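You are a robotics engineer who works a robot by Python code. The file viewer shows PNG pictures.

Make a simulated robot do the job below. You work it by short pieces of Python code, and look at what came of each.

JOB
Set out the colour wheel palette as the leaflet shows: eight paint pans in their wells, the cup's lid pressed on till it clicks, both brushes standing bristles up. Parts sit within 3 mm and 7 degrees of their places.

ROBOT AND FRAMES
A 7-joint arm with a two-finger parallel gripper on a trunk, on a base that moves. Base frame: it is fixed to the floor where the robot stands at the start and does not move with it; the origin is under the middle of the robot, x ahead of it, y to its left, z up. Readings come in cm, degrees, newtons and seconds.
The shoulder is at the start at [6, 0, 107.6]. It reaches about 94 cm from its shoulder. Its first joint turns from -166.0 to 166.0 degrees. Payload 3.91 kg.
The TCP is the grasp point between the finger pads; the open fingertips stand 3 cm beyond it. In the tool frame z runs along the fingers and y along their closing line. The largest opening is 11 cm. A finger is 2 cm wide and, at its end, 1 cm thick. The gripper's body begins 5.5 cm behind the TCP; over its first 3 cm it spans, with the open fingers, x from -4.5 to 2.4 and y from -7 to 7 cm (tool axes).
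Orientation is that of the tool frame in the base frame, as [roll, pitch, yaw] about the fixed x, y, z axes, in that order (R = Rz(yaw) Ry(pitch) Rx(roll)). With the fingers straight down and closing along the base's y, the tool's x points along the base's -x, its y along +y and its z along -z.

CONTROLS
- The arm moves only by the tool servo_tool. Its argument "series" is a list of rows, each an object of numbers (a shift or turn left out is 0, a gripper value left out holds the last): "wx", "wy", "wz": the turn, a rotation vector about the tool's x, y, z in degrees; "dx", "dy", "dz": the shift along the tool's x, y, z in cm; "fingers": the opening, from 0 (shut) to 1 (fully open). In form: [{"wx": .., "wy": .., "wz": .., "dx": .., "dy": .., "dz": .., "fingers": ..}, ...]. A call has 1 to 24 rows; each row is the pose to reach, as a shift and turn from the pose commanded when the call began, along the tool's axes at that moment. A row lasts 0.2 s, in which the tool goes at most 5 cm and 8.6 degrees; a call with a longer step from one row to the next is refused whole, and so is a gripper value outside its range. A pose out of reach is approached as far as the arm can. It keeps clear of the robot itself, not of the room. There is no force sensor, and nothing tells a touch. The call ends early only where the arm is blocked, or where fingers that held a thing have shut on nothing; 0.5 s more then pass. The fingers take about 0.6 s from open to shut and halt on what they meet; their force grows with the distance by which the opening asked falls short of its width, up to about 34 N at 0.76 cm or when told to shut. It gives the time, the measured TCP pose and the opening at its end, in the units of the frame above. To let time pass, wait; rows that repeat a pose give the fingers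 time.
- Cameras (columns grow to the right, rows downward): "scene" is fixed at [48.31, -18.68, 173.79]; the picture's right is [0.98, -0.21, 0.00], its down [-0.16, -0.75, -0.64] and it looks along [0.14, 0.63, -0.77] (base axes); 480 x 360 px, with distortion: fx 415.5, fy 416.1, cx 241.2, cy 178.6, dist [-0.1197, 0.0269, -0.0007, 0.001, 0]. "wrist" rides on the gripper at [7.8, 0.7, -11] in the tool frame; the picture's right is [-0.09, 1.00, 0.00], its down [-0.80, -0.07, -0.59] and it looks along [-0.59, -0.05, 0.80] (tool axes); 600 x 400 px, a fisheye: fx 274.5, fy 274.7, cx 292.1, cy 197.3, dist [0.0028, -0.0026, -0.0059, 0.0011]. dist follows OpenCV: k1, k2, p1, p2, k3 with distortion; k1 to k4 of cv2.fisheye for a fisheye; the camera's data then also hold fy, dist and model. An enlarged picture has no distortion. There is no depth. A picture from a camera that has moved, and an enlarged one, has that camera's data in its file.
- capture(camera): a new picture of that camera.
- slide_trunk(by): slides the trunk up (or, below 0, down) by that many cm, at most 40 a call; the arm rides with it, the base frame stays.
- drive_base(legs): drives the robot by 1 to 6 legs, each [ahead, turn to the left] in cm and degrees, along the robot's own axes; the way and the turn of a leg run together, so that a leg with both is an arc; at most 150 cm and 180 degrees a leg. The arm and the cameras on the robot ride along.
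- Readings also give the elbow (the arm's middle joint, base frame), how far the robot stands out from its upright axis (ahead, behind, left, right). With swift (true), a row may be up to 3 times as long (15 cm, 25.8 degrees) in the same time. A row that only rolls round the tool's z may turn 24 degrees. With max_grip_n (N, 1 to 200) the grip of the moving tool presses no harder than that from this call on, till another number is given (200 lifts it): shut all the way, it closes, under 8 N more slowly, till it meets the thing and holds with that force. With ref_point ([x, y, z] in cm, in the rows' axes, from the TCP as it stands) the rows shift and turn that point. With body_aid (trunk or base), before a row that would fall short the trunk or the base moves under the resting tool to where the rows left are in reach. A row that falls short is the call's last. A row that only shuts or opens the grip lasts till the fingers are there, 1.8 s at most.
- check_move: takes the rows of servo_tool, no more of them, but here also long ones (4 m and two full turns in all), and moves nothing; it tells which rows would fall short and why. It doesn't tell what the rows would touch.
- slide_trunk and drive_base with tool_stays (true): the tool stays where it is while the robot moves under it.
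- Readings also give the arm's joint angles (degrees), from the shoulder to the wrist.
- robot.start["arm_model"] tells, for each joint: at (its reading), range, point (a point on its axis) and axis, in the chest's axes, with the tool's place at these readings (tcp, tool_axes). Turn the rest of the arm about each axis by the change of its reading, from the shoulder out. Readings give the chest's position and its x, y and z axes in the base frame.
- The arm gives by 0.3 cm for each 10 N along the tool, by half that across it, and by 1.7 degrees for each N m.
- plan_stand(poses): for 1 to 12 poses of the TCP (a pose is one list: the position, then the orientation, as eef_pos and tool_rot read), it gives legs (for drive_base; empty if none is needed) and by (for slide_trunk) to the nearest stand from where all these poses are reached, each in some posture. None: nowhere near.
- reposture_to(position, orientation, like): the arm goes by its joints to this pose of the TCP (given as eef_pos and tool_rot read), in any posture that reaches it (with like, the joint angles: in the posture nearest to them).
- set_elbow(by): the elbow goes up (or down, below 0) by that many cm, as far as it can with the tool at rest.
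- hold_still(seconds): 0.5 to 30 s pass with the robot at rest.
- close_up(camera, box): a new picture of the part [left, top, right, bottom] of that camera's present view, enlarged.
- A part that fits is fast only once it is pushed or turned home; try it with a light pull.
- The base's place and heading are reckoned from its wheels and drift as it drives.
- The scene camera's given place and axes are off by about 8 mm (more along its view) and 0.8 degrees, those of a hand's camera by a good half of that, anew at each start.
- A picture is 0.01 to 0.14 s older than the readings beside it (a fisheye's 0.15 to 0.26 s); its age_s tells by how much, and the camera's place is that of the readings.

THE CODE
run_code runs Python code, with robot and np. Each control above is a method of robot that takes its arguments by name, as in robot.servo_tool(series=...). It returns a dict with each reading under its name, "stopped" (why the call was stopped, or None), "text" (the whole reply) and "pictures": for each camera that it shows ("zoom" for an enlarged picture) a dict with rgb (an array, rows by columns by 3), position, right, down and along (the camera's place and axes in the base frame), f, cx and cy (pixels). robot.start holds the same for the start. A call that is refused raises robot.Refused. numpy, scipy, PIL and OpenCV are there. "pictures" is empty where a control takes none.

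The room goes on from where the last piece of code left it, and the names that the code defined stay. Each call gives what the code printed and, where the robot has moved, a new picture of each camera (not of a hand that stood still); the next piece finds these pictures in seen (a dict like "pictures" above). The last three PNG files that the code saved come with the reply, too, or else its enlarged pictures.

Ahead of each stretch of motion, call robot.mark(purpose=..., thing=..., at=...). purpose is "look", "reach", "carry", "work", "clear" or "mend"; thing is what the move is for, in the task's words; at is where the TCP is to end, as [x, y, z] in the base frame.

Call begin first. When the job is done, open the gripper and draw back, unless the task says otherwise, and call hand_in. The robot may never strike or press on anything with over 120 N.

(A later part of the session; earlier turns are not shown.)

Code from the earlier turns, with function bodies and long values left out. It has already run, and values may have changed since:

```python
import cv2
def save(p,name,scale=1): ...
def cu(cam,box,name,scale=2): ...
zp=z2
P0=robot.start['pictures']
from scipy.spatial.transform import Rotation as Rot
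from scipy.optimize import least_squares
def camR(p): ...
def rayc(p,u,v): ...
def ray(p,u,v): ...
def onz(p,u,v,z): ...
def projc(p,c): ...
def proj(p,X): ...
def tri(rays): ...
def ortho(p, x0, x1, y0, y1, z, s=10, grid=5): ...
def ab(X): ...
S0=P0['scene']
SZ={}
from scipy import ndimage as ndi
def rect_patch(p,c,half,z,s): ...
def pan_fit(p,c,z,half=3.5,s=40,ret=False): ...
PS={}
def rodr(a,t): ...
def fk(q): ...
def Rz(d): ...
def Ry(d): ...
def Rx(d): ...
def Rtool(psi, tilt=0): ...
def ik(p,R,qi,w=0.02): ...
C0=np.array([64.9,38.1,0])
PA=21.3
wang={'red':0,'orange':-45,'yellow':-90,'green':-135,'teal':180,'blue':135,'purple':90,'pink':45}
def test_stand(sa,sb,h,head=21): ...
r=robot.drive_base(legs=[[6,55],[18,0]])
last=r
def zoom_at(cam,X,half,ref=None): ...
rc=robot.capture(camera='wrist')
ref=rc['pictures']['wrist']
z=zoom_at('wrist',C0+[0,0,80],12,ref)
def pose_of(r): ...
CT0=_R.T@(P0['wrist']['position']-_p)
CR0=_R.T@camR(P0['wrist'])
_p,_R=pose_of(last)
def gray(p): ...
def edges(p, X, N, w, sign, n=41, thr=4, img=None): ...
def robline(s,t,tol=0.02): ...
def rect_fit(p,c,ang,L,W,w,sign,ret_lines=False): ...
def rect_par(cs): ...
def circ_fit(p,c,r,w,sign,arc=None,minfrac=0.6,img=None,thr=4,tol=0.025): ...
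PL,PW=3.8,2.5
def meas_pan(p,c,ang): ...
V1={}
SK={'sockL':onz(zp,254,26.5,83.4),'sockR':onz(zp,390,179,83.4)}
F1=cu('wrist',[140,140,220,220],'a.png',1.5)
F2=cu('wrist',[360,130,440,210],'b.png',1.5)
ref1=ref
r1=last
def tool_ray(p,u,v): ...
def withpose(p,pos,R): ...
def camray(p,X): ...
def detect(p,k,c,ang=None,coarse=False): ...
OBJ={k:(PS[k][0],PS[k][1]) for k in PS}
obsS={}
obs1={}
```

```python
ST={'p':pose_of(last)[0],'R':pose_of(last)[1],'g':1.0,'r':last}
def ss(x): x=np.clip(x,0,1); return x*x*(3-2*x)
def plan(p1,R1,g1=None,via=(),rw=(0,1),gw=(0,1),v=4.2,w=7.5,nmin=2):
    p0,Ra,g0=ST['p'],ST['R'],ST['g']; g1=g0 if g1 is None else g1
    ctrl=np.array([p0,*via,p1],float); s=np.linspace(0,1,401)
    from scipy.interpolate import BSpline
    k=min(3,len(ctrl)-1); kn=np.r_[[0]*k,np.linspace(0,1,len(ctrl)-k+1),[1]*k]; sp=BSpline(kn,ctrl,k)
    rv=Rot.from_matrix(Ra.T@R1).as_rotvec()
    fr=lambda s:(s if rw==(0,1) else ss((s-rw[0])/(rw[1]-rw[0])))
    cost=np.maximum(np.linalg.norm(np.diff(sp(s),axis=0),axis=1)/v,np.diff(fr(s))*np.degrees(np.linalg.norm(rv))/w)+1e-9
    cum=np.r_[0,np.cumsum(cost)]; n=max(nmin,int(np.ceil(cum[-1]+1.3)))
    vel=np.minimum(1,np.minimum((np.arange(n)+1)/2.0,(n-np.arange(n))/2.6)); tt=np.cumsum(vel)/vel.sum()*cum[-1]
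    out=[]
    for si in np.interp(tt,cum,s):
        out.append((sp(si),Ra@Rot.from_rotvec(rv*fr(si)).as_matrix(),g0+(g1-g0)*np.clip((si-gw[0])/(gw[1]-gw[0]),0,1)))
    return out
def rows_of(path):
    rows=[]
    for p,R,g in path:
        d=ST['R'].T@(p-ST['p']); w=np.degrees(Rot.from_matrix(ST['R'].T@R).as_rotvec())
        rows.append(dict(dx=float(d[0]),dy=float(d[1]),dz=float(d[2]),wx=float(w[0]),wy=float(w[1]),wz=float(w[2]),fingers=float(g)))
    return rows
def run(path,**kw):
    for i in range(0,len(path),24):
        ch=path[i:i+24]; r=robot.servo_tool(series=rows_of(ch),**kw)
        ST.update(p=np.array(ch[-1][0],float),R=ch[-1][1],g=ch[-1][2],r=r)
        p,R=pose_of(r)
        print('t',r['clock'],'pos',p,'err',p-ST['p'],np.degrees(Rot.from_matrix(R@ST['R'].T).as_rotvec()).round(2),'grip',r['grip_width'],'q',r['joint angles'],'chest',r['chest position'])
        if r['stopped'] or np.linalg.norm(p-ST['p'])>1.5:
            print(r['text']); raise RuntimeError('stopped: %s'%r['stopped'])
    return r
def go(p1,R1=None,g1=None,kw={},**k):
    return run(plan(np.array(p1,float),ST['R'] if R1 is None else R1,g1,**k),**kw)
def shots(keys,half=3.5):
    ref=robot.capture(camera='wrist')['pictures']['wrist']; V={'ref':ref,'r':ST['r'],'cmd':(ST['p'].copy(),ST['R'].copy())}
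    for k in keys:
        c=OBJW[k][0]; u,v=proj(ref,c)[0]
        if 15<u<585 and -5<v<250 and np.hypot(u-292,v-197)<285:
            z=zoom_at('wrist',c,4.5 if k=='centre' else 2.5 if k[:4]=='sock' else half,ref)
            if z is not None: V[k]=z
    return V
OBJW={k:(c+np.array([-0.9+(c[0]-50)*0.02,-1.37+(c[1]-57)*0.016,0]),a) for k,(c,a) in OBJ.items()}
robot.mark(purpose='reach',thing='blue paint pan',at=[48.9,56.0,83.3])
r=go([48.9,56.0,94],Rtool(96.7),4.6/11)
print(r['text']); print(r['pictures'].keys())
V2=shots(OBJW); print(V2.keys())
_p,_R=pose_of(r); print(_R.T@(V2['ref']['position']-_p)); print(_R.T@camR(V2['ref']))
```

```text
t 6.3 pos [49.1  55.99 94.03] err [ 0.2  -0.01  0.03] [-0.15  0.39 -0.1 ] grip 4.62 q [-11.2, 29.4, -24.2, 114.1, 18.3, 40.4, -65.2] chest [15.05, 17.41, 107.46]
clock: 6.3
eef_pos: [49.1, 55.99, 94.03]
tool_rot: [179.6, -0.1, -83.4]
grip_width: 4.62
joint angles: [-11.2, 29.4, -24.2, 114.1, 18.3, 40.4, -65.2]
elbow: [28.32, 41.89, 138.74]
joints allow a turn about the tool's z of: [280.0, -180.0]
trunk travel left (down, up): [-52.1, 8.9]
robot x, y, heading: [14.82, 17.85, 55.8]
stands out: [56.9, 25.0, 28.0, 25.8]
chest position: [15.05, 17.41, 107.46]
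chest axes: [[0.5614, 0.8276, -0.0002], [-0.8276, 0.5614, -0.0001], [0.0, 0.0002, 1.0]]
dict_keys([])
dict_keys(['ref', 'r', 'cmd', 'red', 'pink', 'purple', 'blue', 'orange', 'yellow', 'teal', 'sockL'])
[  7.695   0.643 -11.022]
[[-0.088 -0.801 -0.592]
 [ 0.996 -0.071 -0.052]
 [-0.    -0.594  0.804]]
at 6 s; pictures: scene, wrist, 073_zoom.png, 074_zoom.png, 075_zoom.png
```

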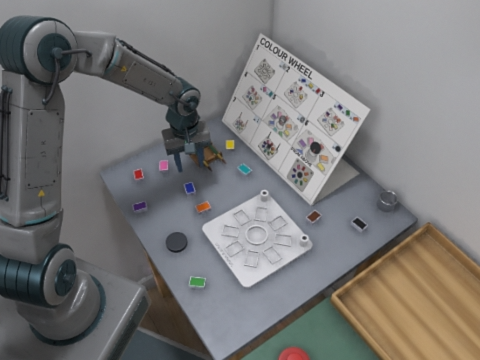

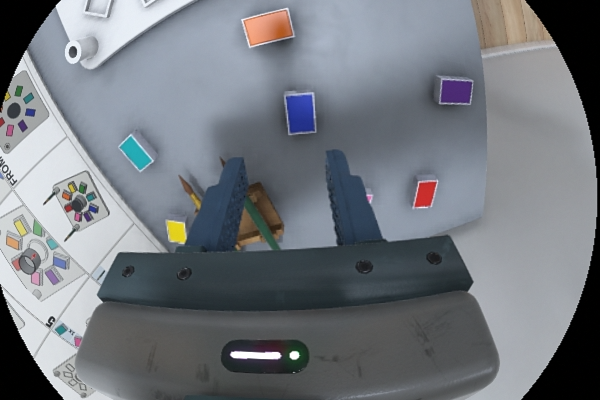

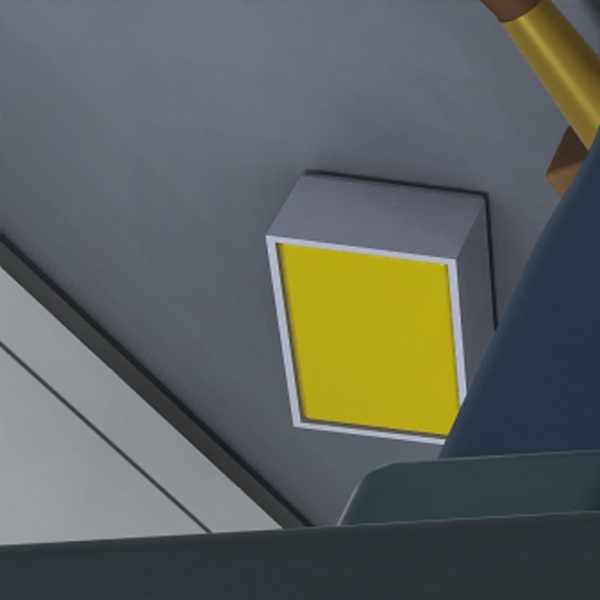

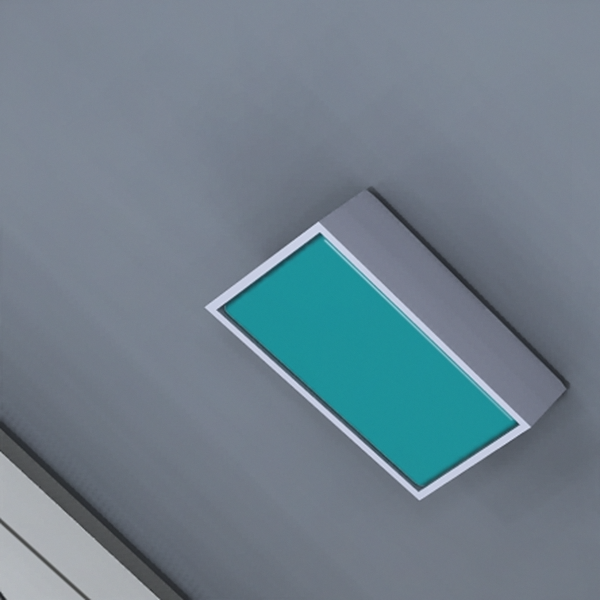

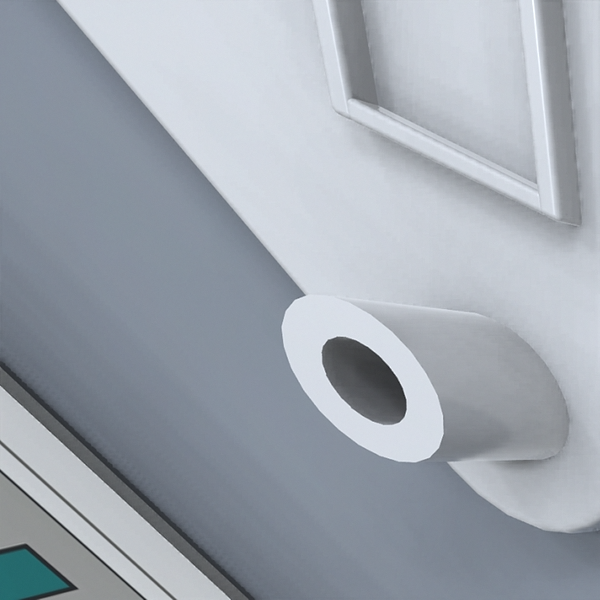

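```python
F3=cu('wrist',[205,140,275,210],'a.png',1.5); F4=cu('wrist',[300,135,370,205],'b.png',1.5)
obs2={}
for k in OBJW:
    if k not in V2: continue
    c,a=OBJW[k]
    for dx,dy in [(0,0),(.3,0),(-.3,0),(0,.3),(0,-.3)]:
        D=detect(V2[k],k,c+[dx,dy,0],a)
        if D: break
    print(k,np.mean(list(D.values()),0) if D else None, rect_par(np.array(list(D.values())))[1:] if len(D)==4 else '')
    for l,X in D.items(): obs2[l]=camray(V2[k],X)[0]
obs1.pop(('centre',0),None)
V1['ref']=ref1; V1['r']=r1; V1['obs']=obs1; V2['obs']=obs2
VIEWS=[V1,V2]
PAR={'cam':np.zeros(6),'scene':np.zeros(6),'pan':np.array([81,3.8,2.52]),'pal':np.array([64.3,36.5,21.45]),'geo':np.array([7.0,80.5,81,9,8.75,83.4]),'fin':np.array([0.97,2.95,0.0])}
for k in PS: PAR[k]=np.r_[OBJW[k][0][:2],OBJW[k][1]]
SG=[(1,1),(-1,1),(-1,-1),(1,-1)]
def lm(P,l):
    k,i=l
    if k in PS: return np.r_[P[k][:2],P['pan'][0]]+Rz(P[k][2])@[SG[i][0]*P['pan'][1]/2,SG[i][1]*P['pan'][2]/2,0]
    c=np.r_[P['pal'][:2],0];a=P['pal'][2];g=P['geo']
    if k[0]=='W': return c+Rz(a+wang[k[1:]])@[g[0],0,g[1]]
    if k=='centre': return c+[0,0,g[2]]
    return c+Rz(a)@[g[3],g[4]*(1 if k=='sockL' else -1),g[5]]
def rv(d): return Rot.from_rotvec(np.radians(d)).as_matrix()
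def campose(P,ref,e=None):
    R=camR(ref); p=ref['position']+R@P['cam'][:3]; R=R@rv(P['cam'][3:])
    if e is not None: p=p+e[:3]; R=rv(e[3:])@R
    return p,R
def scenepose(P): return S0['position']+P['scene'][:3], rv(P['scene'][3:])@camR(S0)
FOBS=[(rayc(F1,622/1.5,296/1.5),1,-5.495),(rayc(F1,709/1.5,548/1.5),-1,-5.495),(rayc(F2,209/1.5,262/1.5),1,5.495),(rayc(F2,174/1.5,531/1.5),-1,5.495)]
def upd_CT():
    global CT0,CR0
    L=[(robot.start,P0['wrist'])]+[(V['r'],V['ref']) for V in VIEWS]
    CT0=np.mean([pose_of(r)[1].T@(f['position']-pose_of(r)[0]) for r,f in L],0)
    CR0=Rot.from_matrix([pose_of(r)[1].T@camR(f) for r,f in L]).mean().as_matrix()
def camtool(P): return CT0+CR0@P['cam'][:3], CR0@rv(P['cam'][3:])
def BA(usefin=True,verbose=True):
    upd_CT()
    for i in range(len(VIEWS)): PAR.setdefault('e%d'%i,np.zeros(6))
    keys=list(PAR); sz=np.cumsum([0]+[len(PAR[k]) for k in keys])
    un=lambda x:{k:x[sz[i]:sz[i+1]] for i,k in enumerate(keys)}
    allL=set(obsS)|{l for V in VIEWS for l in V['obs']}
    def res(x,parts=False):
        P=un(x); out=[]; LM={l:lm(P,l) for l in allL}
        def rr(obs,p,R,s0,s1):
            if not obs: return np.zeros(0)
            X=(np.array([LM[l] for l in obs])-p)@R; D=np.array(list(obs.values())); n=np.linalg.norm(X,axis=1)[:,None]
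            return (np.cross(X,D)/(s0+s1*n)).ravel()
        out.append(rr(obsS,*scenepose(P),0.02,0))
        for i,V in enumerate(VIEWS): out.append(rr(V['obs'],*campose(P,V['ref'],P['e%d'%i]),0.006,0.0003))
        out.append(np.concatenate([P['e%d'%i]/[.05,.05,.05,.08,.08,.08] for i in range(len(VIEWS))]))
        out.append(np.r_[P['cam']/0.5,P['scene']/2,(P['fin']-[0.97,2.95,0])/[.1,.06,.03]])
        ct,cr=camtool(P)
        if usefin: out.append(np.concatenate([np.cross((np.array([sx*P['fin'][0],y+np.sign(y)*P['fin'][2],P['fin'][1]])-ct)@cr,d)/0.025 for d,sx,y in FOBS]))
        return out if parts else np.concatenate(out)
    s=least_squares(res,np.concatenate([PAR[k] for k in keys]),loss='soft_l1',f_scale=2.5,x_scale='jac',max_nfev=40)
    PAR.update({k:v.copy() for k,v in un(s.x).items()}); sd=un(np.sqrt(np.diag(np.linalg.inv(s.jac.T@s.jac))))
    if verbose:
        print('rms',[round(float(np.sqrt(np.mean(o**2))),2) for o in res(s.x,True) if len(o)])
        for k in ['cam','scene','pan','pal','geo','fin']: print(k,PAR[k],'+-',sd[k])
        for i in range(len(VIEWS)): print('e',i,PAR['e%d'%i])
    for k in OBJW:
        OBJW[k]=(np.r_[PAR[k][:2],PAR['pan'][0]],PAR[k][2]) if k in PS else (lm(PAR,(k,0)),PAR['pal'][2]+wang.get(k[1:],0))
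BA(False); print(OBJW['blue']); BA(True); print(OBJW['blue'])
```

```text
red [33.047 65.284 81.   ] (np.float64(96.31895871378572), np.float64(3.951107169005725), np.float64(2.6422688041163127))
pink None 
purple [32.848 52.729 81.   ] (np.float64(8.073206256225122), np.float64(3.960023795806678), np.float64(2.6370725212415254))
blue [48.217 56.557 81.   ] (np.float64(97.23808032477606), np.float64(3.9457168031226315), np.float64(2.6339854315111304))
orange None 
yellow [63.499 71.939 81.   ] (np.float64(81.08186861176951), np.float64(3.9301543945324457), np.float64(2.6229803209842077))
teal [65.944 60.486 81.   ] (np.float64(122.1684809326358), np.float64(3.9350719225832536), np.float64(2.6207150965369164))
sockL [69.494 48.046 83.4  ] 
rms [0.34, 0.18, 0.21, 1.49, 0.44]
cam [ 0.451 -0.54  -0.382 -0.049 -0.048 -0.145] +- [0.15  0.335 0.426 0.085 0.279 0.373]
scene [-0.204 -0.187  0.389 -0.31   0.462  0.683] +- [0.633 0.326 0.575 0.05  0.058 0.473]
pan [82.607  3.689  2.464] +- [0.546 0.015 0.01 ]
pal [62.875 36.185 21.989] +- [0.225 0.208 0.476]
geo [ 6.839 82.846 83.136  8.578  8.573 85.066] +- [0.028 0.547 0.548 0.039 0.034 0.544]
fin [0.97 2.95 0.  ] +- [0.1  0.06 0.03]
e 0 [ 0.002 -0.09  -0.007  0.031 -0.     0.277]
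e 1 [ 0.004  0.     0.007 -0.026 -0.027 -0.264]
(array([47.949, 55.345, 82.607]), np.float64(97.09696635273447))
rms [0.34, 0.18, 0.21, 1.53, 0.4, 0.17]
cam [ 0.399 -0.411 -0.057 -0.03   0.016 -0.217] +- [0.034 0.045 0.102 0.082 0.109 0.114]
scene [ 0.059  0.265  0.049 -0.312  0.478  0.792] +- [0.271 0.261 0.264 0.049 0.056 0.191]
pan [82.49   3.68   2.458] +- [0.154 0.014 0.01 ]
pal [62.973 36.521 22.097] +- [0.101 0.091 0.195]
geo [ 6.821 82.732 83.022  8.558  8.552 84.945] +- [0.027 0.156 0.159 0.038 0.033 0.148]
fin [0.955 2.947 0.023] +- [0.015 0.06  0.03 ]
e 0 [-0.067  0.007 -0.023  0.012  0.019  0.285]
e 1 [ 0.067 -0.007  0.023 -0.018 -0.041 -0.265]
(array([48.049, 55.61 , 82.49 ]), np.float64(97.19624067537006))
at 6 s; pictures: a.png, b.png
```

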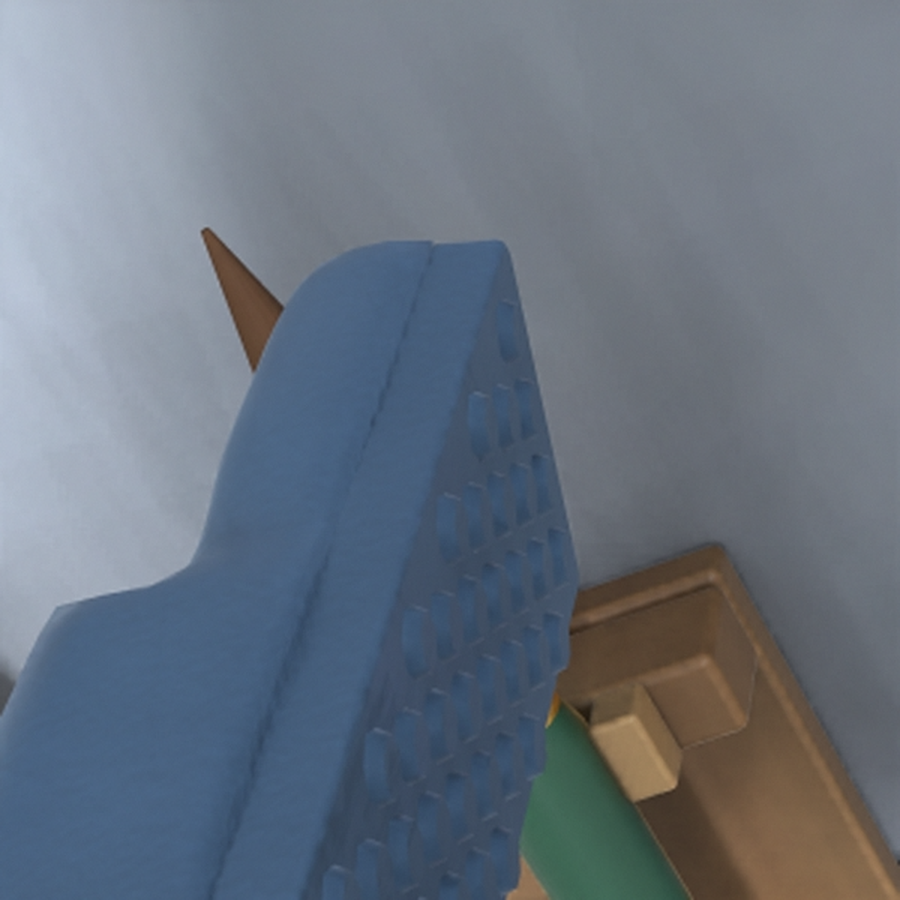

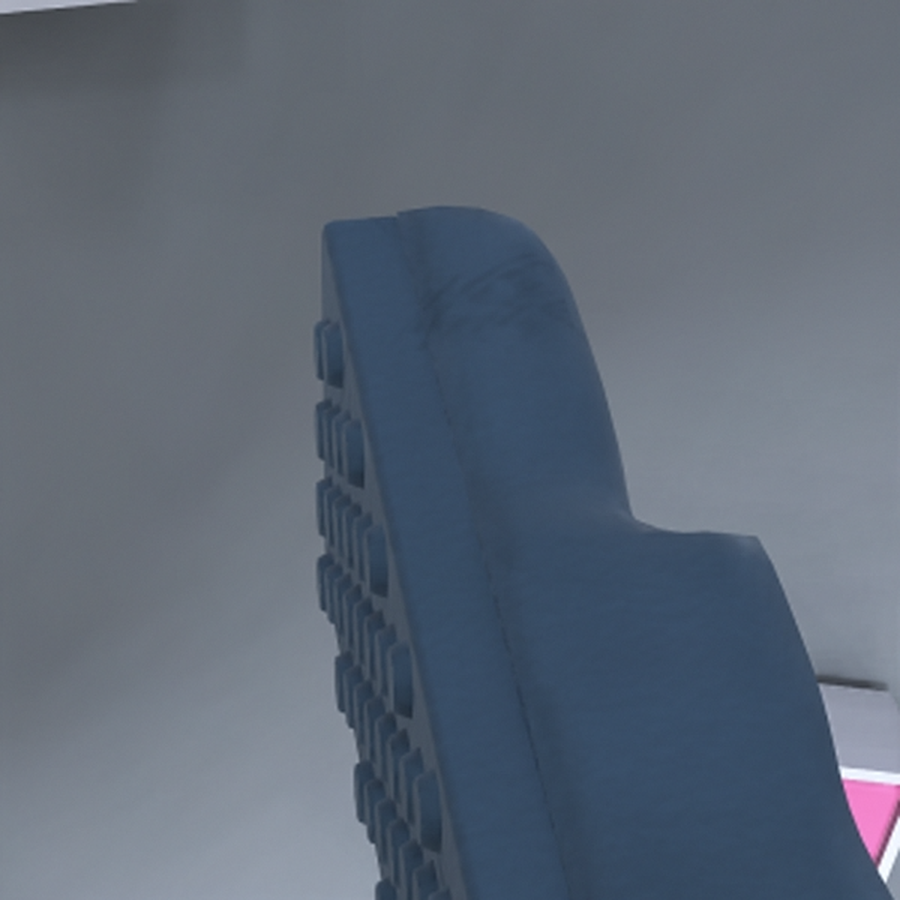

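```python
FOBS+=[(rayc(F3,505/1.5,240/1.5),1,-2.31),(rayc(F3,581/1.5,580/1.5),-1,-2.31),(rayc(F4,324/1.5,222/1.5),1,2.31)]
import inspect
EP=np.array([.12,.12,.08,.2,.2,.3])
def BA(usefin=True,verbose=True):
    upd_CT()
    for i in range(len(VIEWS)): PAR.setdefault('e%d'%i,VIEWS[i].get('e',np.zeros(6)))
    keys=list(PAR); sz=np.cumsum([0]+[len(PAR[k]) for k in keys])
    un=lambda x:{k:x[sz[i]:sz[i+1]] for i,k in enumerate(keys)}
    allL=set(obsS)|{l for V in VIEWS for l in V['obs']}
    def res(x,parts=False):
        P=un(x); out=[]; LM={l:lm(P,l) for l in allL}
        out.append(rr(LM,obsS,*scenepose(P),0.012,0))
        for i,V in enumerate(VIEWS): out.append(rr(LM,V['obs'],*campose(P,V['ref'],P['e%d'%i]),0.004,0.00015))
        out.append(np.concatenate([P['e%d'%i]/EP for i in range(len(VIEWS))]))
        out.append(np.r_[P['cam']/0.5,P['scene']/2,(P['fin']-[0.97,2.97,0.04])/[.1,.04,.03]])
        ct,cr=camtool(P)
        if usefin: out.append(np.concatenate([np.cross((np.array([sx*P['fin'][0],y+np.sign(y)*P['fin'][2],P['fin'][1]])-ct)@cr,d)/0.015 for d,sx,y in FOBS]))
        return out if parts else np.concatenate(out)
    s=least_squares(res,np.concatenate([PAR[k] for k in keys]),loss='soft_l1',f_scale=2.5,x_scale='jac',max_nfev=15)
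    PAR.update({k:v.copy() for k,v in un(s.x).items()}); sd=un(np.sqrt(np.diag(np.linalg.inv(s.jac.T@s.jac))))
    if verbose:
        print('rms',[round(float(np.sqrt(np.mean(o**2))),2) for o in res(s.x,True) if len(o)])
        for k in ['cam','scene','pan','pal','geo','fin']: print(k,PAR[k],'+-',sd[k])
        for i in range(len(VIEWS)): print('e',i,PAR['e%d'%i])
    for k in OBJW:
        OBJW[k]=(np.r_[PAR[k][:2],PAR['pan'][0]],PAR[k][2]) if k in PS else (lm(PAR,(k,0)),PAR['pal'][2]+wang.get(k[1:],0))
def rr(LM,obs,p,R,s0,s1):
    if not obs: return np.zeros(0)
    X=(np.array([LM[l] for l in obs])-p)@R; D=np.array(list(obs.values())); n=np.linalg.norm(X,axis=1)[:,None]
    return (np.cross(X,D)/(s0+s1*n)).ravel()
PL,PW=3.69,2.46
def locate(V,verbose=True):
    e=V.get('e',np.zeros(6))
    for it in range(2):
        obs={}; pose=campose(PAR,V['ref'],e)
        for k in OBJW:
            if V.get(k) is None: continue
            p=withpose(V[k],*pose); c,a=OBJW[k]
            for dx,dy in ([(0,0),(.2,0),(-.2,0),(0,.2),(0,-.2)] if it==0 and k not in PS else [(0,0)]):
                try: D=detect(p,k,c+[dx,dy,0],a)
                except Exception as ex: D={}
                if D: break
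            for l,X in D.items(): obs[l]=camray(p,X)[0]
        LM={l:lm(PAR,l) for l in obs}
        s=least_squares(lambda e:np.r_[rr(LM,obs,*campose(PAR,V['ref'],e),0.004,0.00015),e/EP],e,loss='soft_l1',f_scale=2.5); e=s.x
    V['obs']=obs;V['e']=e; settool(V)
    if verbose: print('seen',sorted({l[0] for l in obs}),'rms %.2f'%np.sqrt(np.mean(s.fun**2)),'e',e,'\n tool',V['tool'][0],'vs cmd',V['tool'][0]-V['cmd'][0],np.degrees(Rot.from_matrix(V['tool'][1]@V['cmd'][1].T).as_rotvec()))
    return V['tool']
def settool(V,e=None):
    if e is not None: V['e']=e
    pc,Rc=campose(PAR,V['ref'],V['e']); ct,cr=camtool(PAR); Rt=Rc@cr.T; V['tool']=(pc-Rt@ct,Rt); V['pose']=(pc,Rc)
BA()
c,a=OBJW['blue']; print(c,a)
r=go(c+[0,0,4.6],Rtool(a),4.0/11)
V3=shots(OBJW); locate(V3); VIEWS.append(V3); BA(); print(OBJW['blue'])
save(V3['blue'],'a.png',1.5)
```

```text
rms [0.58, 0.28, 0.32, 0.48, 0.39, 0.22]
cam [ 0.402 -0.42  -0.134 -0.056  0.012 -0.196] +- [0.043 0.046 0.063 0.139 0.144 0.069]
scene [-0.033  0.183  0.156 -0.309  0.452  0.744] +- [0.322 0.39  0.354 0.03  0.036 0.249]
pan [82.537  3.681  2.459] +- [0.202 0.021 0.014]
pal [62.98  36.475 22.054] +- [0.151 0.134 0.25 ]
geo [ 6.827 82.777 83.067  8.563  8.555 84.994] +- [0.039 0.202 0.201 0.05  0.049 0.19 ]
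fin [0.961 2.969 0.06 ] +- [0.007 0.04  0.015]
e 0 [-0.065 -0.013 -0.028  0.032 -0.022  0.268]
e 1 [ 0.066  0.012  0.028 -0.039 -0.073 -0.289]
[48.059 55.585 82.537] 97.15473162511655
t 7.3 pos [48.04 55.58 87.2 ] err [-0.019 -0.005  0.063] [-0.04  0.3  -0.25] grip 4.07 q [-8.7, 36.3, -20.3, 117.2, 24.1, 30.7, -70.1] chest [15.06, 17.41, 107.43]
seen ['blue', 'purple', 'teal'] rms 0.53 e [ 0.18   0.219 -0.046  0.01   0.04   0.4  ] 
 tool [48.305 55.722 87.134] vs cmd [ 0.246  0.138 -0.003] [-0.005  0.285  0.168]
rms [0.6, 0.26, 0.28, 0.25, 0.68, 0.39, 0.22]
cam [ 0.432 -0.4   -0.129 -0.055  0.037 -0.183] +- [0.038 0.042 0.063 0.12  0.126 0.068]
scene [-0.283  0.265  0.054 -0.313  0.459  0.595] +- [0.278 0.292 0.289 0.03  0.036 0.211]
pan [82.61   3.673  2.453] +- [0.136 0.016 0.011]
pal [62.833 36.402 21.906] +- [0.12  0.112 0.213]
geo [ 6.813 82.851 83.14   8.547  8.539 85.063] +- [0.029 0.137 0.137 0.038 0.036 0.128]
fin [0.961 2.969 0.061] +- [0.007 0.04  0.015]
e 0 [-0.128 -0.075 -0.04   0.002 -0.034  0.113]
e 1 [ 0.007 -0.061  0.051 -0.046 -0.096 -0.443]
e 2 [ 0.121  0.147 -0.01   0.008  0.015  0.245]
(array([47.991, 55.515, 82.61 ]), np.float64(96.99031765398102))
at 7 s; pictures: scene, wrist, a.png
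```

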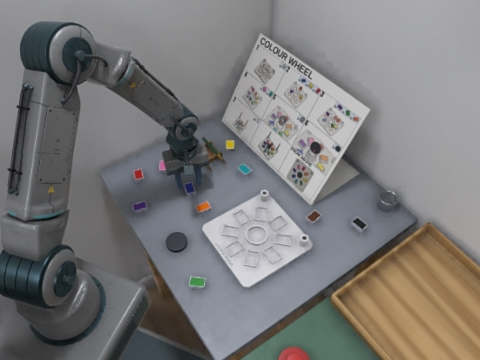

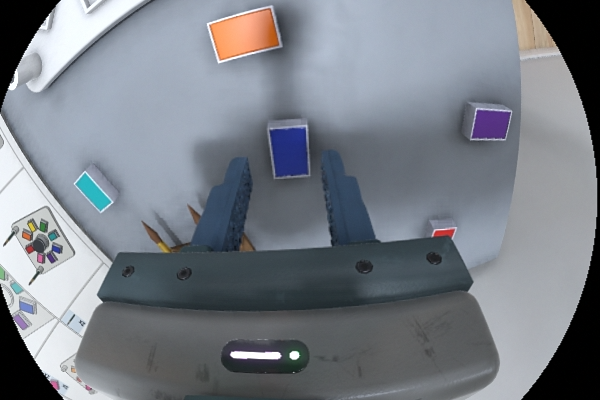

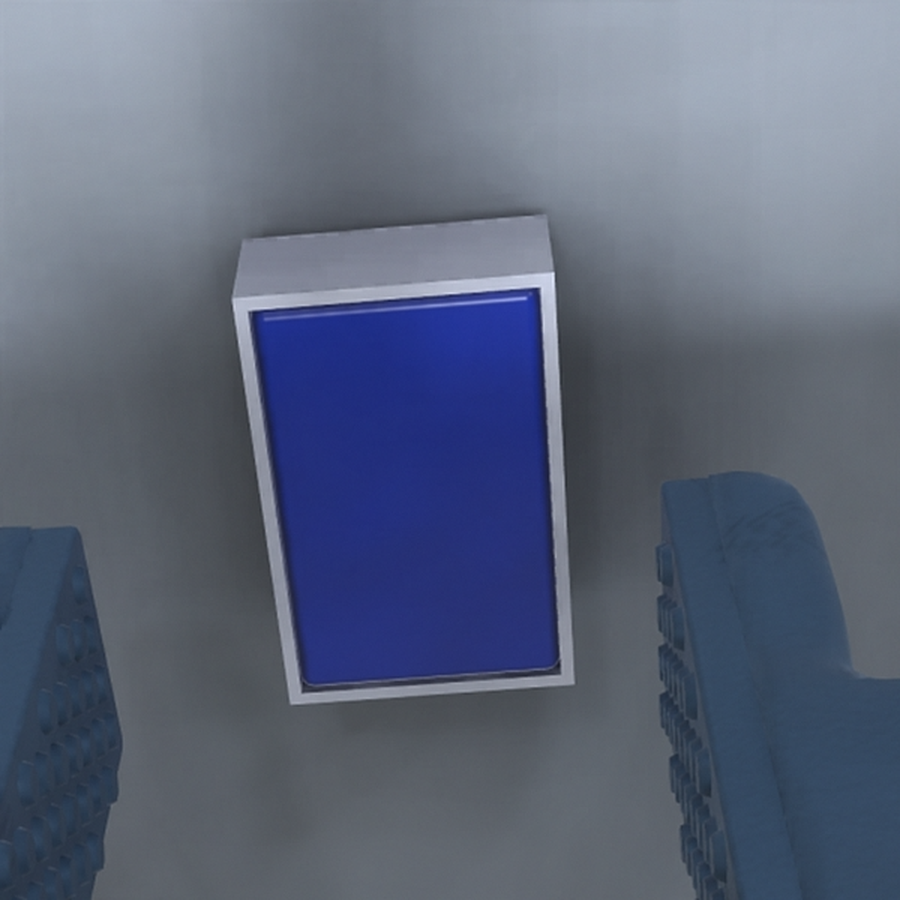

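```python
def refresh():
    for i,V in enumerate(VIEWS): settool(V,PAR['e%d'%i])
refresh()
p=withpose(V3['blue'],*V3['pose'])
def height(p,top,bot,ztop,sc=1.5):
    X=onz(p,top[0]/sc,top[1]/sc,ztop); o,d=ray(p,bot[0]/sc,bot[1]/sc); t=(X-o)[:2]@d[:2]/(d[:2]@d[:2]); return ztop-(o+t*d)[2]
print('pan height',height(p,(233,297),(244,239),PAR['pan'][0]),height(p,(554,272),(547,214),PAR['pan'][0]))
p=withpose(V2['teal'],*V2['pose']); print(height(p,(319,222),(368,188),PAR['pan'][0],1),height(p,(530,427),(567,387),PAR['pan'][0],1))
def cmd_for(V,pt,Rt):
    """command that brings the true tool (map frame) to pt,Rt, judging by view V"""
    pc,Rc=V['cmd']; pm,Rm=V['tool']
    return pc+(pt-pm), Rt@Rm.T@Rc
c,a=OBJW['blue']; GD=0.75
p1,R1=cmd_for(V3,c+[0,0,3-GD],Rtool(a)); print(p1,V3['tool'][0])
path=plan(p1,R1,via=[p1+[0,0,1.2]],v=1.2)
path+=[(p1,R1,0.0)]
r=run(path,max_grip_n=15)
V4=shots(OBJW); save(V4['blue'],'a.png',1.5)
save(zoom_at('scene',PS['blue'][0],9,S0),'b.png',2)
```

```text
pan height 1.204233580278256 1.2228016429877755
1.287626494499193 1.2916221006584578
[47.814 55.431 84.822] [48.235 55.669 87.175]
t 9.6 pos [47.8  55.41 84.94] err [-0.014 -0.021  0.118] [-0.01  0.27  0.22] grip 2.34 q [-7.4, 38.6, -18.2, 117.9, 25.2, 27.2, -71.1] chest [15.03, 17.37, 107.43]
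at 10 s; pictures: scene, wrist, a.png, b.png
```

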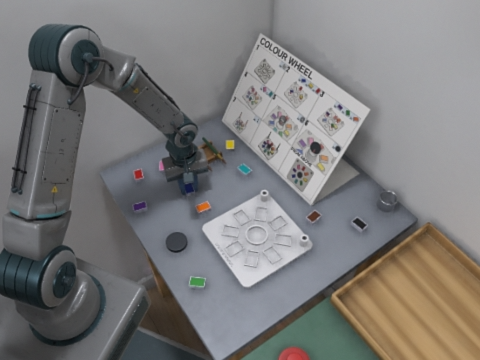

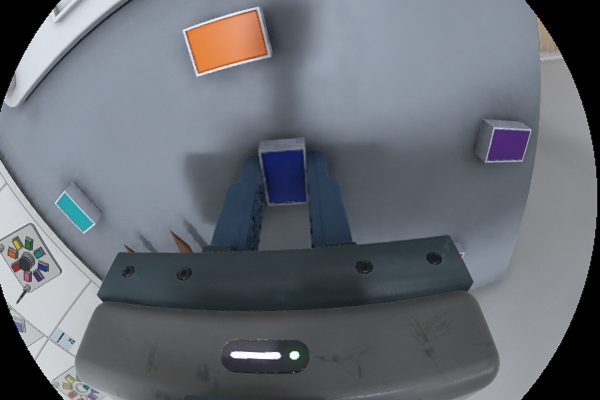

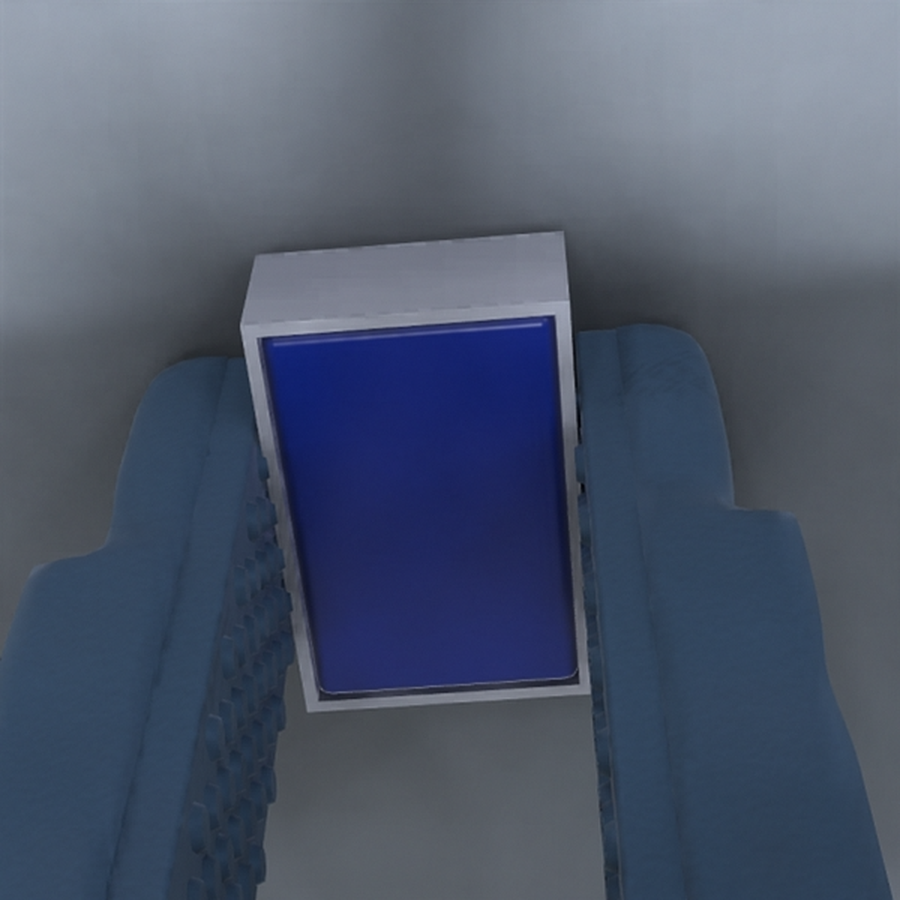

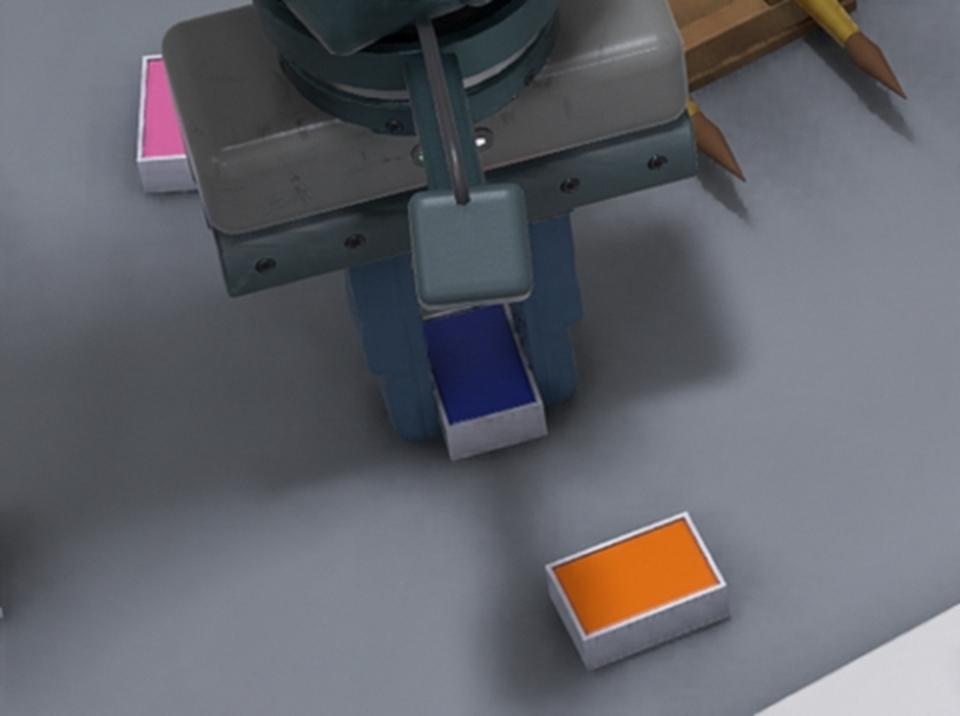

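```python
def toolview(p,tilt=0):
    ct,cr=camtool(PAR); R=Rtool(0,tilt); return withpose(p,R@ct,R@cr)
def held_pan(p,verbose=True):
    q=toolview(p); z=-3+GD; L0,W0=PAR['pan'][1:]
    c=np.array([0,0,z]); c=pan_fit(q,c,z)[0]; c[1]=0; a=0
    for w in (0.3,0.12,0.1):
        cs=rect_fit(q,c,a,L0,W0,w,-1)
        if cs is None: print('held fit failed',w); continue
        c,a,L,W=rect_par(cs); o=q['position']; k=(L0*L0+W0*W0*.5)/(L*L0+W*W0*.5); c=o+(c-o)*k
    if verbose: print('held',c,a,L,W)
    return c,a
hz=lambda: robot.close_up(camera='wrist',box=[235,125,335,225])['pictures']['zoom']
H=held_pan(hz())
MOVED={'blue'}
V4.pop('blue'); locate(V4)
def vis(): return [k for k in OBJW if k not in MOVED]
c,a=OBJW['Wblue']; tgt=c+[0,0,4.4]
robot.mark(purpose='carry',thing='blue paint pan',at=(c+[0,0,3.1]).tolist())
r=go(tgt,Rtool(a),via=[ST['p']+[0,0,6],tgt+[0,0,3.5]],rw=(0.08,0.92))
V5=shots(vis()); locate(V5); h=hz(); H=held_pan(h)
save(V5['Wblue'],'a.png',1.5)
```

```text
held fit failed 0.3
held fit failed 0.12
held fit failed 0.1
Traceback (most recent call last):
  File "code19", line 14, in <module>
    H=held_pan(hz())
  File "code19", line 11, in held_pan
    if verbose: print('held',c,a,L,W)
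                                 ^
UnboundLocalError: cannot access local variable 'L' where it is not associated with a value
at 10 s; pictures: 095_zoom.png
```

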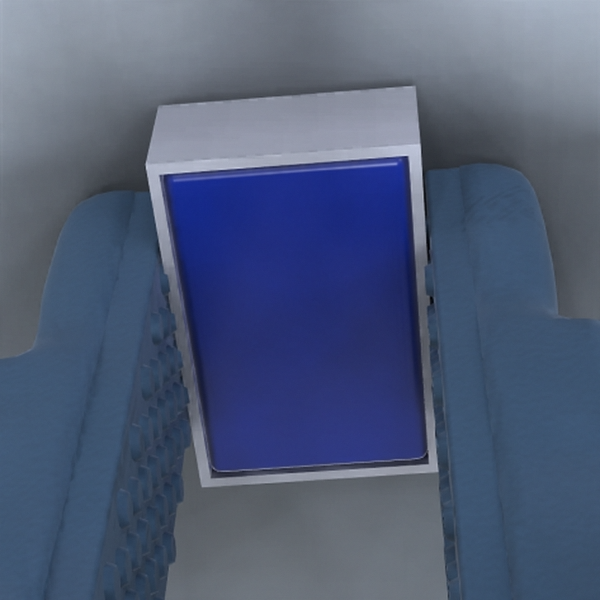

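```python
p=withpose(V3['blue'],*V3['pose']); c,a=OBJW['blue']
print(rect_par(rect_fit(p,c,a,3.673,2.453,0.08,-1))); ii=rect_par(rect_fit(p,c,a,3.43,2.21,0.08,1)); print(ii)
LI,WI=ii[2]/PAR['pan'][1],ii[3]/PAR['pan'][1]
h=hz(); q=toolview(h)
print([onz(q,u,v,-2.25) for u,v in [(146,163),(421,142),(438,472),(202,487)]])
def held_pan(p,verbose=True):
    q=toolview(p); z=-3+GD; L0,W0=PAR['pan'][1]*LI,PAR['pan'][1]*WI
    c=np.array([0,0,z]); a=0; ok=0
    for w in (0.3,0.15,0.08,0.08):
        cs=rect_fit(q,c,a,L0,W0,w,1)
        if cs is None: print('held fit failed',w); continue
        ok+=1
        c,a,L,W=rect_par(cs); o=q['position']; k=(L0*L0+W0*W0)/(L*L0+W*W0); c=o+(c-o)*k
    if not ok: raise RuntimeError('no held pan')
    if verbose: print('held',c,round(a,2),'L,W',round(L/L0,4),round(W/W0,4),'taper',round(np.linalg.norm(cs[0]-cs[3])/np.linalg.norm(cs[1]-cs[2]),4))
    return c,a
H=held_pan(h)
MOVED={'blue'}
V4.pop('blue'); locate(V4)
def vis(): return [k for k in OBJW if k not in MOVED]
```

```text
(array([47.99 , 55.516, 82.61 ]), np.float64(96.97190463637294), np.float64(3.670037300243366), np.float64(2.448289914193285))
(array([47.991, 55.516, 82.61 ]), np.float64(97.01485688169137), np.float64(3.451634948216121), np.float64(2.2209136957626345))
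[array([-1.625, -1.303, -2.25 ]), array([-1.621,  1.212, -2.25 ]), array([ 2.17 ,  1.176, -2.25 ]), array([ 2.16 , -1.314, -2.25 ])]
held [ 0.065 -0.022 -1.919] 0.23 L,W 1.0028 0.9932 taper 0.9729
seen ['purple', 'teal'] rms 1.14 e [ 0.07   0.179 -0.467 -0.026 -0.083  0.242] 
 tool [47.79  55.45  84.487] vs cmd [-0.025  0.019 -0.336] [-0.022  0.23   0.446]
at 10 s; pictures: 096_zoom.png
```

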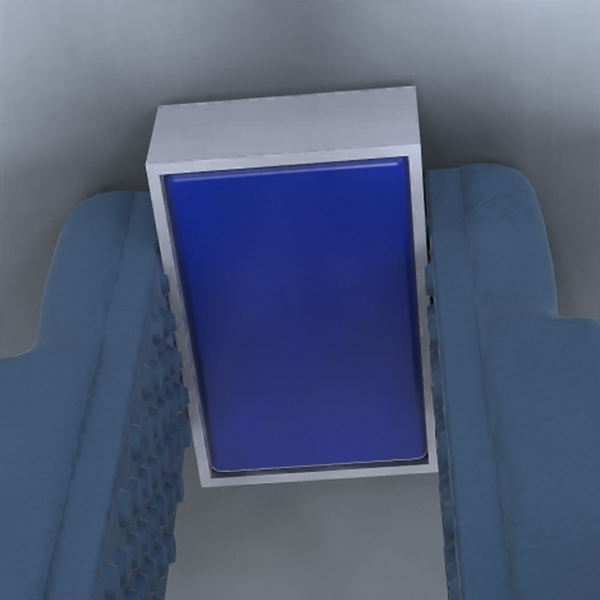

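```python
EP=np.array([.06,.06,.05,.1,.1,.1])
V1['EP']=np.array([.3,.3,.05,.1,.1,.2]); V2['EP']=np.array([.4,.4,1,.3,.3,1]); V3['EP']=np.array([.4,.4,1,.3,.3,.5])
VIEWS.append(V4)
def BA(usefin=True,verbose=True):
    upd_CT()
    for i in range(len(VIEWS)): PAR.setdefault('e%d'%i,VIEWS[i].get('e',np.zeros(6)))
    keys=list(PAR); sz=np.cumsum([0]+[len(PAR[k]) for k in keys])
    un=lambda x:{k:x[sz[i]:sz[i+1]] for i,k in enumerate(keys)}
    allL=set(obsS)|{l for V in VIEWS for l in V['obs']}
    def res(x,parts=False):
        P=un(x); out=[]; LM={l:lm(P,l) for l in allL}
        out.append(rr(LM,obsS,*scenepose(P),0.012,0))
        for i,V in enumerate(VIEWS): out.append(rr(LM,V['obs'],*campose(P,V['ref'],P['e%d'%i]),0.004,0.00015))
        out.append(np.concatenate([P['e%d'%i]/VIEWS[i].get('EP',EP) for i in range(len(VIEWS))]))
        out.append(np.r_[P['cam']/0.5,P['scene']/2,(P['fin']-[0.97,2.97,0.04])/[.1,.04,.03]])
        ct,cr=camtool(P)
        if usefin: out.append(np.concatenate([np.cross((np.array([sx*P['fin'][0],y+np.sign(y)*P['fin'][2],P['fin'][1]])-ct)@cr,d)/0.015 for d,sx,y in FOBS]))
        return out if parts else np.concatenate(out)
    s=least_squares(res,np.concatenate([PAR[k] for k in keys]),loss='soft_l1',f_scale=2.5,x_scale='jac',max_nfev=25)
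    PAR.update({k:v.copy() for k,v in un(s.x).items()}); sd=un(np.sqrt(np.diag(np.linalg.inv(s.jac.T@s.jac))))
    if verbose:
        print('rms',[round(float(np.sqrt(np.mean(o**2))),2) for o in res(s.x,True) if len(o)])
        for k in ['cam','scene','pan','pal','geo','fin']: print(k,PAR[k],'+-',sd[k])
        for i in range(len(VIEWS)): print('e',i,PAR['e%d'%i])
    for k in OBJW:
        OBJW[k]=(np.r_[PAR[k][:2],PAR['pan'][0]],PAR[k][2]) if k in PS else (lm(PAR,(k,0)),PAR['pal'][2]+wang.get(k[1:],0))
    refresh()
BA(); PL,PW=PAR['pan'][1:]; H=held_pan(h); print(V4['tool'][0])
sp=lambda p: withpose(p,*scenepose(PAR))
for k in ['Wblue','Wred']:
    c,a=OBJW[k]; print(c,rect_par(rect_fit(sp(SZ[k]),c,a,4.26,3.06,.15,-1)),rect_par(rect_fit(sp(SZ[k]),c,a,3.78,2.56,.15,1)))
c=OBJW['centre'][0]; print(circ_fit(sp(SZ['centre']),c,2.86,.2,-1),circ_fit(sp(SZ['centre']),c,2.46,.2,1))
c=OBJW['sockL'][0]; p=withpose(V2['sockL'],*V2['pose']); print(circ_fit(p,c,.55,.2,1),circ_fit(p,c,1.1,.2,-1))
print('rim height',height(p,(550,218),(578,224),PAR['geo'][1],1))
```

```text
rms [0.6, 0.25, 0.25, 0.22, 0.23, 0.32, 0.42, 0.23]
cam [ 0.432 -0.385 -0.105 -0.067 -0.006 -0.195] +- [0.027 0.035 0.063 0.085 0.089 0.066]
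scene [-0.621  1.13  -0.671 -0.312  0.455  0.364] +- [0.19  0.188 0.184 0.03  0.036 0.127]
pan [83.268  3.617  2.415] +- [0.099 0.01  0.007]
pal [62.495 36.376 21.675] +- [0.084 0.081 0.129]
geo [ 6.71  83.505 83.79   8.417  8.409 85.685] +- [0.018 0.101 0.102 0.025 0.022 0.096]
fin [0.961 2.969 0.06 ] +- [0.007 0.04  0.015]
e 0 [-0.134 -0.2   -0.003  0.025 -0.002 -0.1  ]
e 1 [-0.077 -0.232  0.38  -0.06  -0.058 -0.657]
e 2 [ 0.048 -0.011  0.426 -0.029  0.051  0.033]
e 3 [ 0.006  0.012  0.002 -0.004 -0.036  0.029]
held [-0.058 -0.003 -1.726] 0.22 L,W 1.0028 0.9931 taper 0.9729
[47.76  55.314 84.955]
[56.333 39.033 83.505] (array([56.33 , 39.052, 83.505]), np.float64(156.64832996960934), np.float64(4.231462561672734), np.float64(3.0429187857844444)) (array([56.328, 39.054, 83.505]), np.float64(156.64076847509327), np.float64(3.7665628940776745), np.float64(2.5530398935897187))
[68.731 38.854 83.505] (array([68.725, 38.848, 83.505]), np.float64(21.70329945426509), np.float64(4.244373359137843), np.float64(3.0498217289656253)) (array([68.727, 38.852, 83.505]), np.float64(21.64375214263277), np.float64(3.7541223822385272), np.float64(2.5493717286748123))
(array([62.499, 36.373, 83.79 ]), np.float64(2.8500155716382056), np.float64(0.9861111111111112)) (array([62.499, 36.375, 83.79 ]), np.float64(2.4489718009051025), np.float64(1.0))
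(array([67.211, 47.296, 85.685]), np.float64(0.5503063537040502), np.float64(1.0)) (array([67.211, 47.297, 85.685]), np.float64(1.0479584893294884), np.float64(1.0))
rim height 0.5921133004727324
at 10 s; pictures: none, as the robot has not moved
```

```python
save(V2['sockL']['rgb'][0:260,300:600],'a.png',3)
p=withpose(h,*V4['pose']); print('pan height',height(p,(146,163),(159,106),PAR['pan'][0],1),height(p,(421,142),(416,86),PAR['pan'][0],1))
p=withpose(V2['teal'],*V2['pose']); print(height(p,(319,222),(368,188),PAR['pan'][0],1),height(p,(530,427),(567,387),PAR['pan'][0],1))
c,a=OBJW['Wblue']; save(ortho(sp(SZ['Wblue']),c[0]-4,c[0]+4,c[1]-4,c[1]+4,c[2],s=100,grid=0),'b.png'); print(c-scenepose(PAR)[0])
```

```text
pan height 1.1644623320073606 1.1599262144042655
1.2680562656826169 1.2719998276395756
[  8.645  56.583 -89.613]
at 10 s; pictures: a.png, b.png
```

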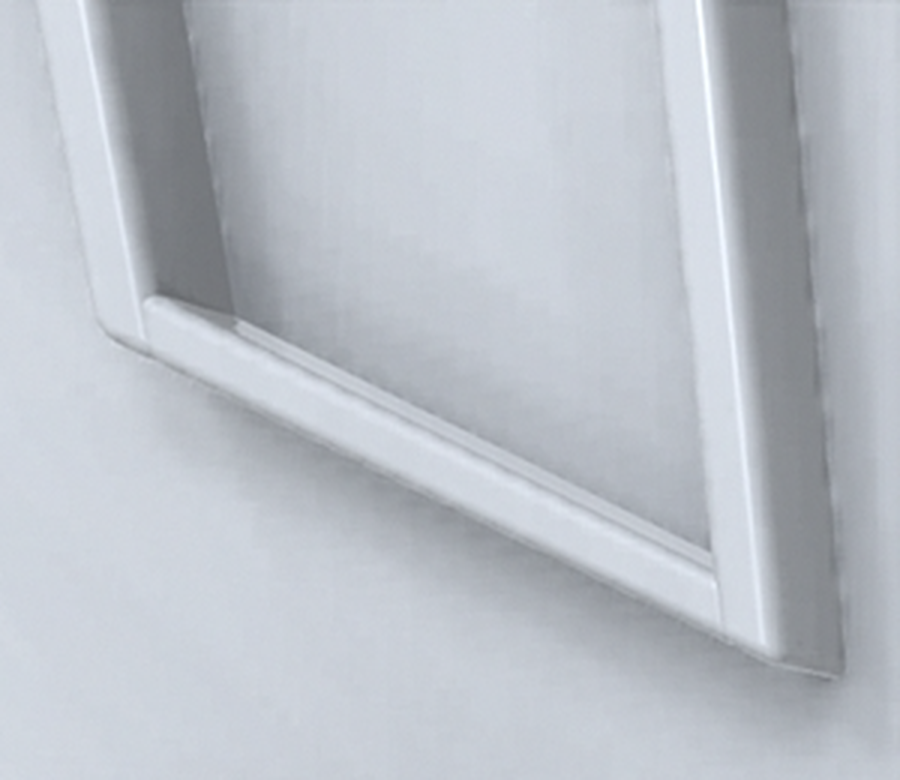

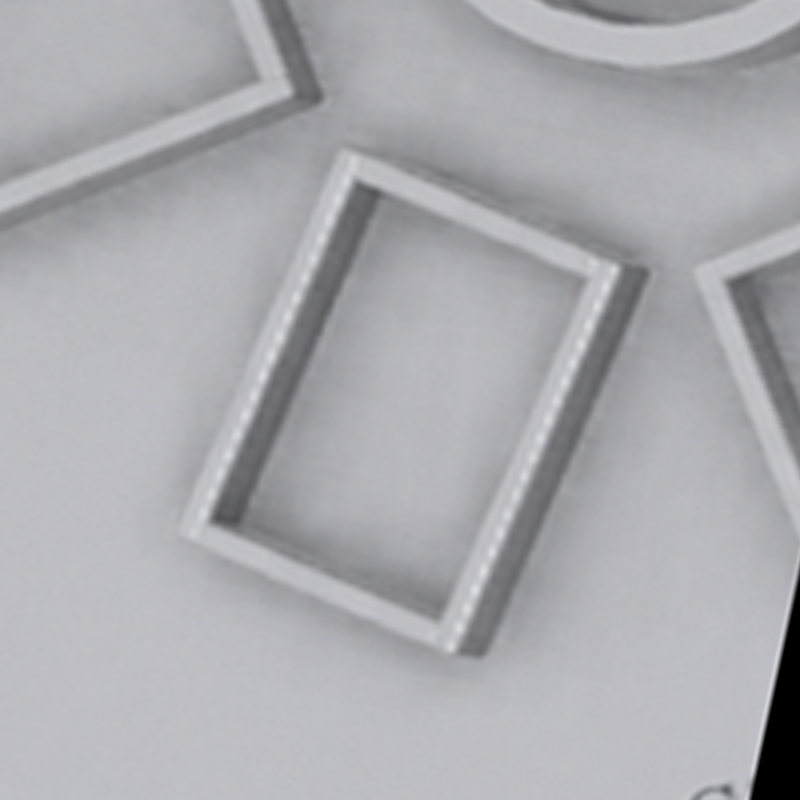

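```python
GD=0.6
p1=ST['p'].copy(); p1[2]=85.6
robot.mark(purpose='mend',thing='blue paint pan',at=p1.tolist())
R1=ST['R']
r=run([(ST['p'],R1,3.0/11),((ST['p']+2*p1)/3,R1,3.0/11),(p1,R1,3.0/11),(p1,R1,0)])
V5=shots(vis()); locate(V5); h=hz(); H=held_pan(h); save(h,'a.png',1.2)
```

```text
t 11.8 pos [47.76 55.36 85.62] err [-0.054 -0.071  0.02 ] [-0.11  0.26  0.02] grip 2.34 q [-7.9, 37.7, -18.8, 118.1, 24.7, 27.9, -70.6] chest [15.05, 17.4, 107.43]
seen ['purple', 'teal'] rms 0.63 e [-0.039  0.022 -0.146  0.007  0.075 -0.066] 
 tool [47.719 55.318 85.585] vs cmd [-0.095 -0.114 -0.015] [-0.086  0.239  0.18 ]
held [-0.066 -0.005 -2.351] 0.49 L,W 1.003 0.9927 taper 0.9729
at 12 s; pictures: scene, wrist, a.png
```

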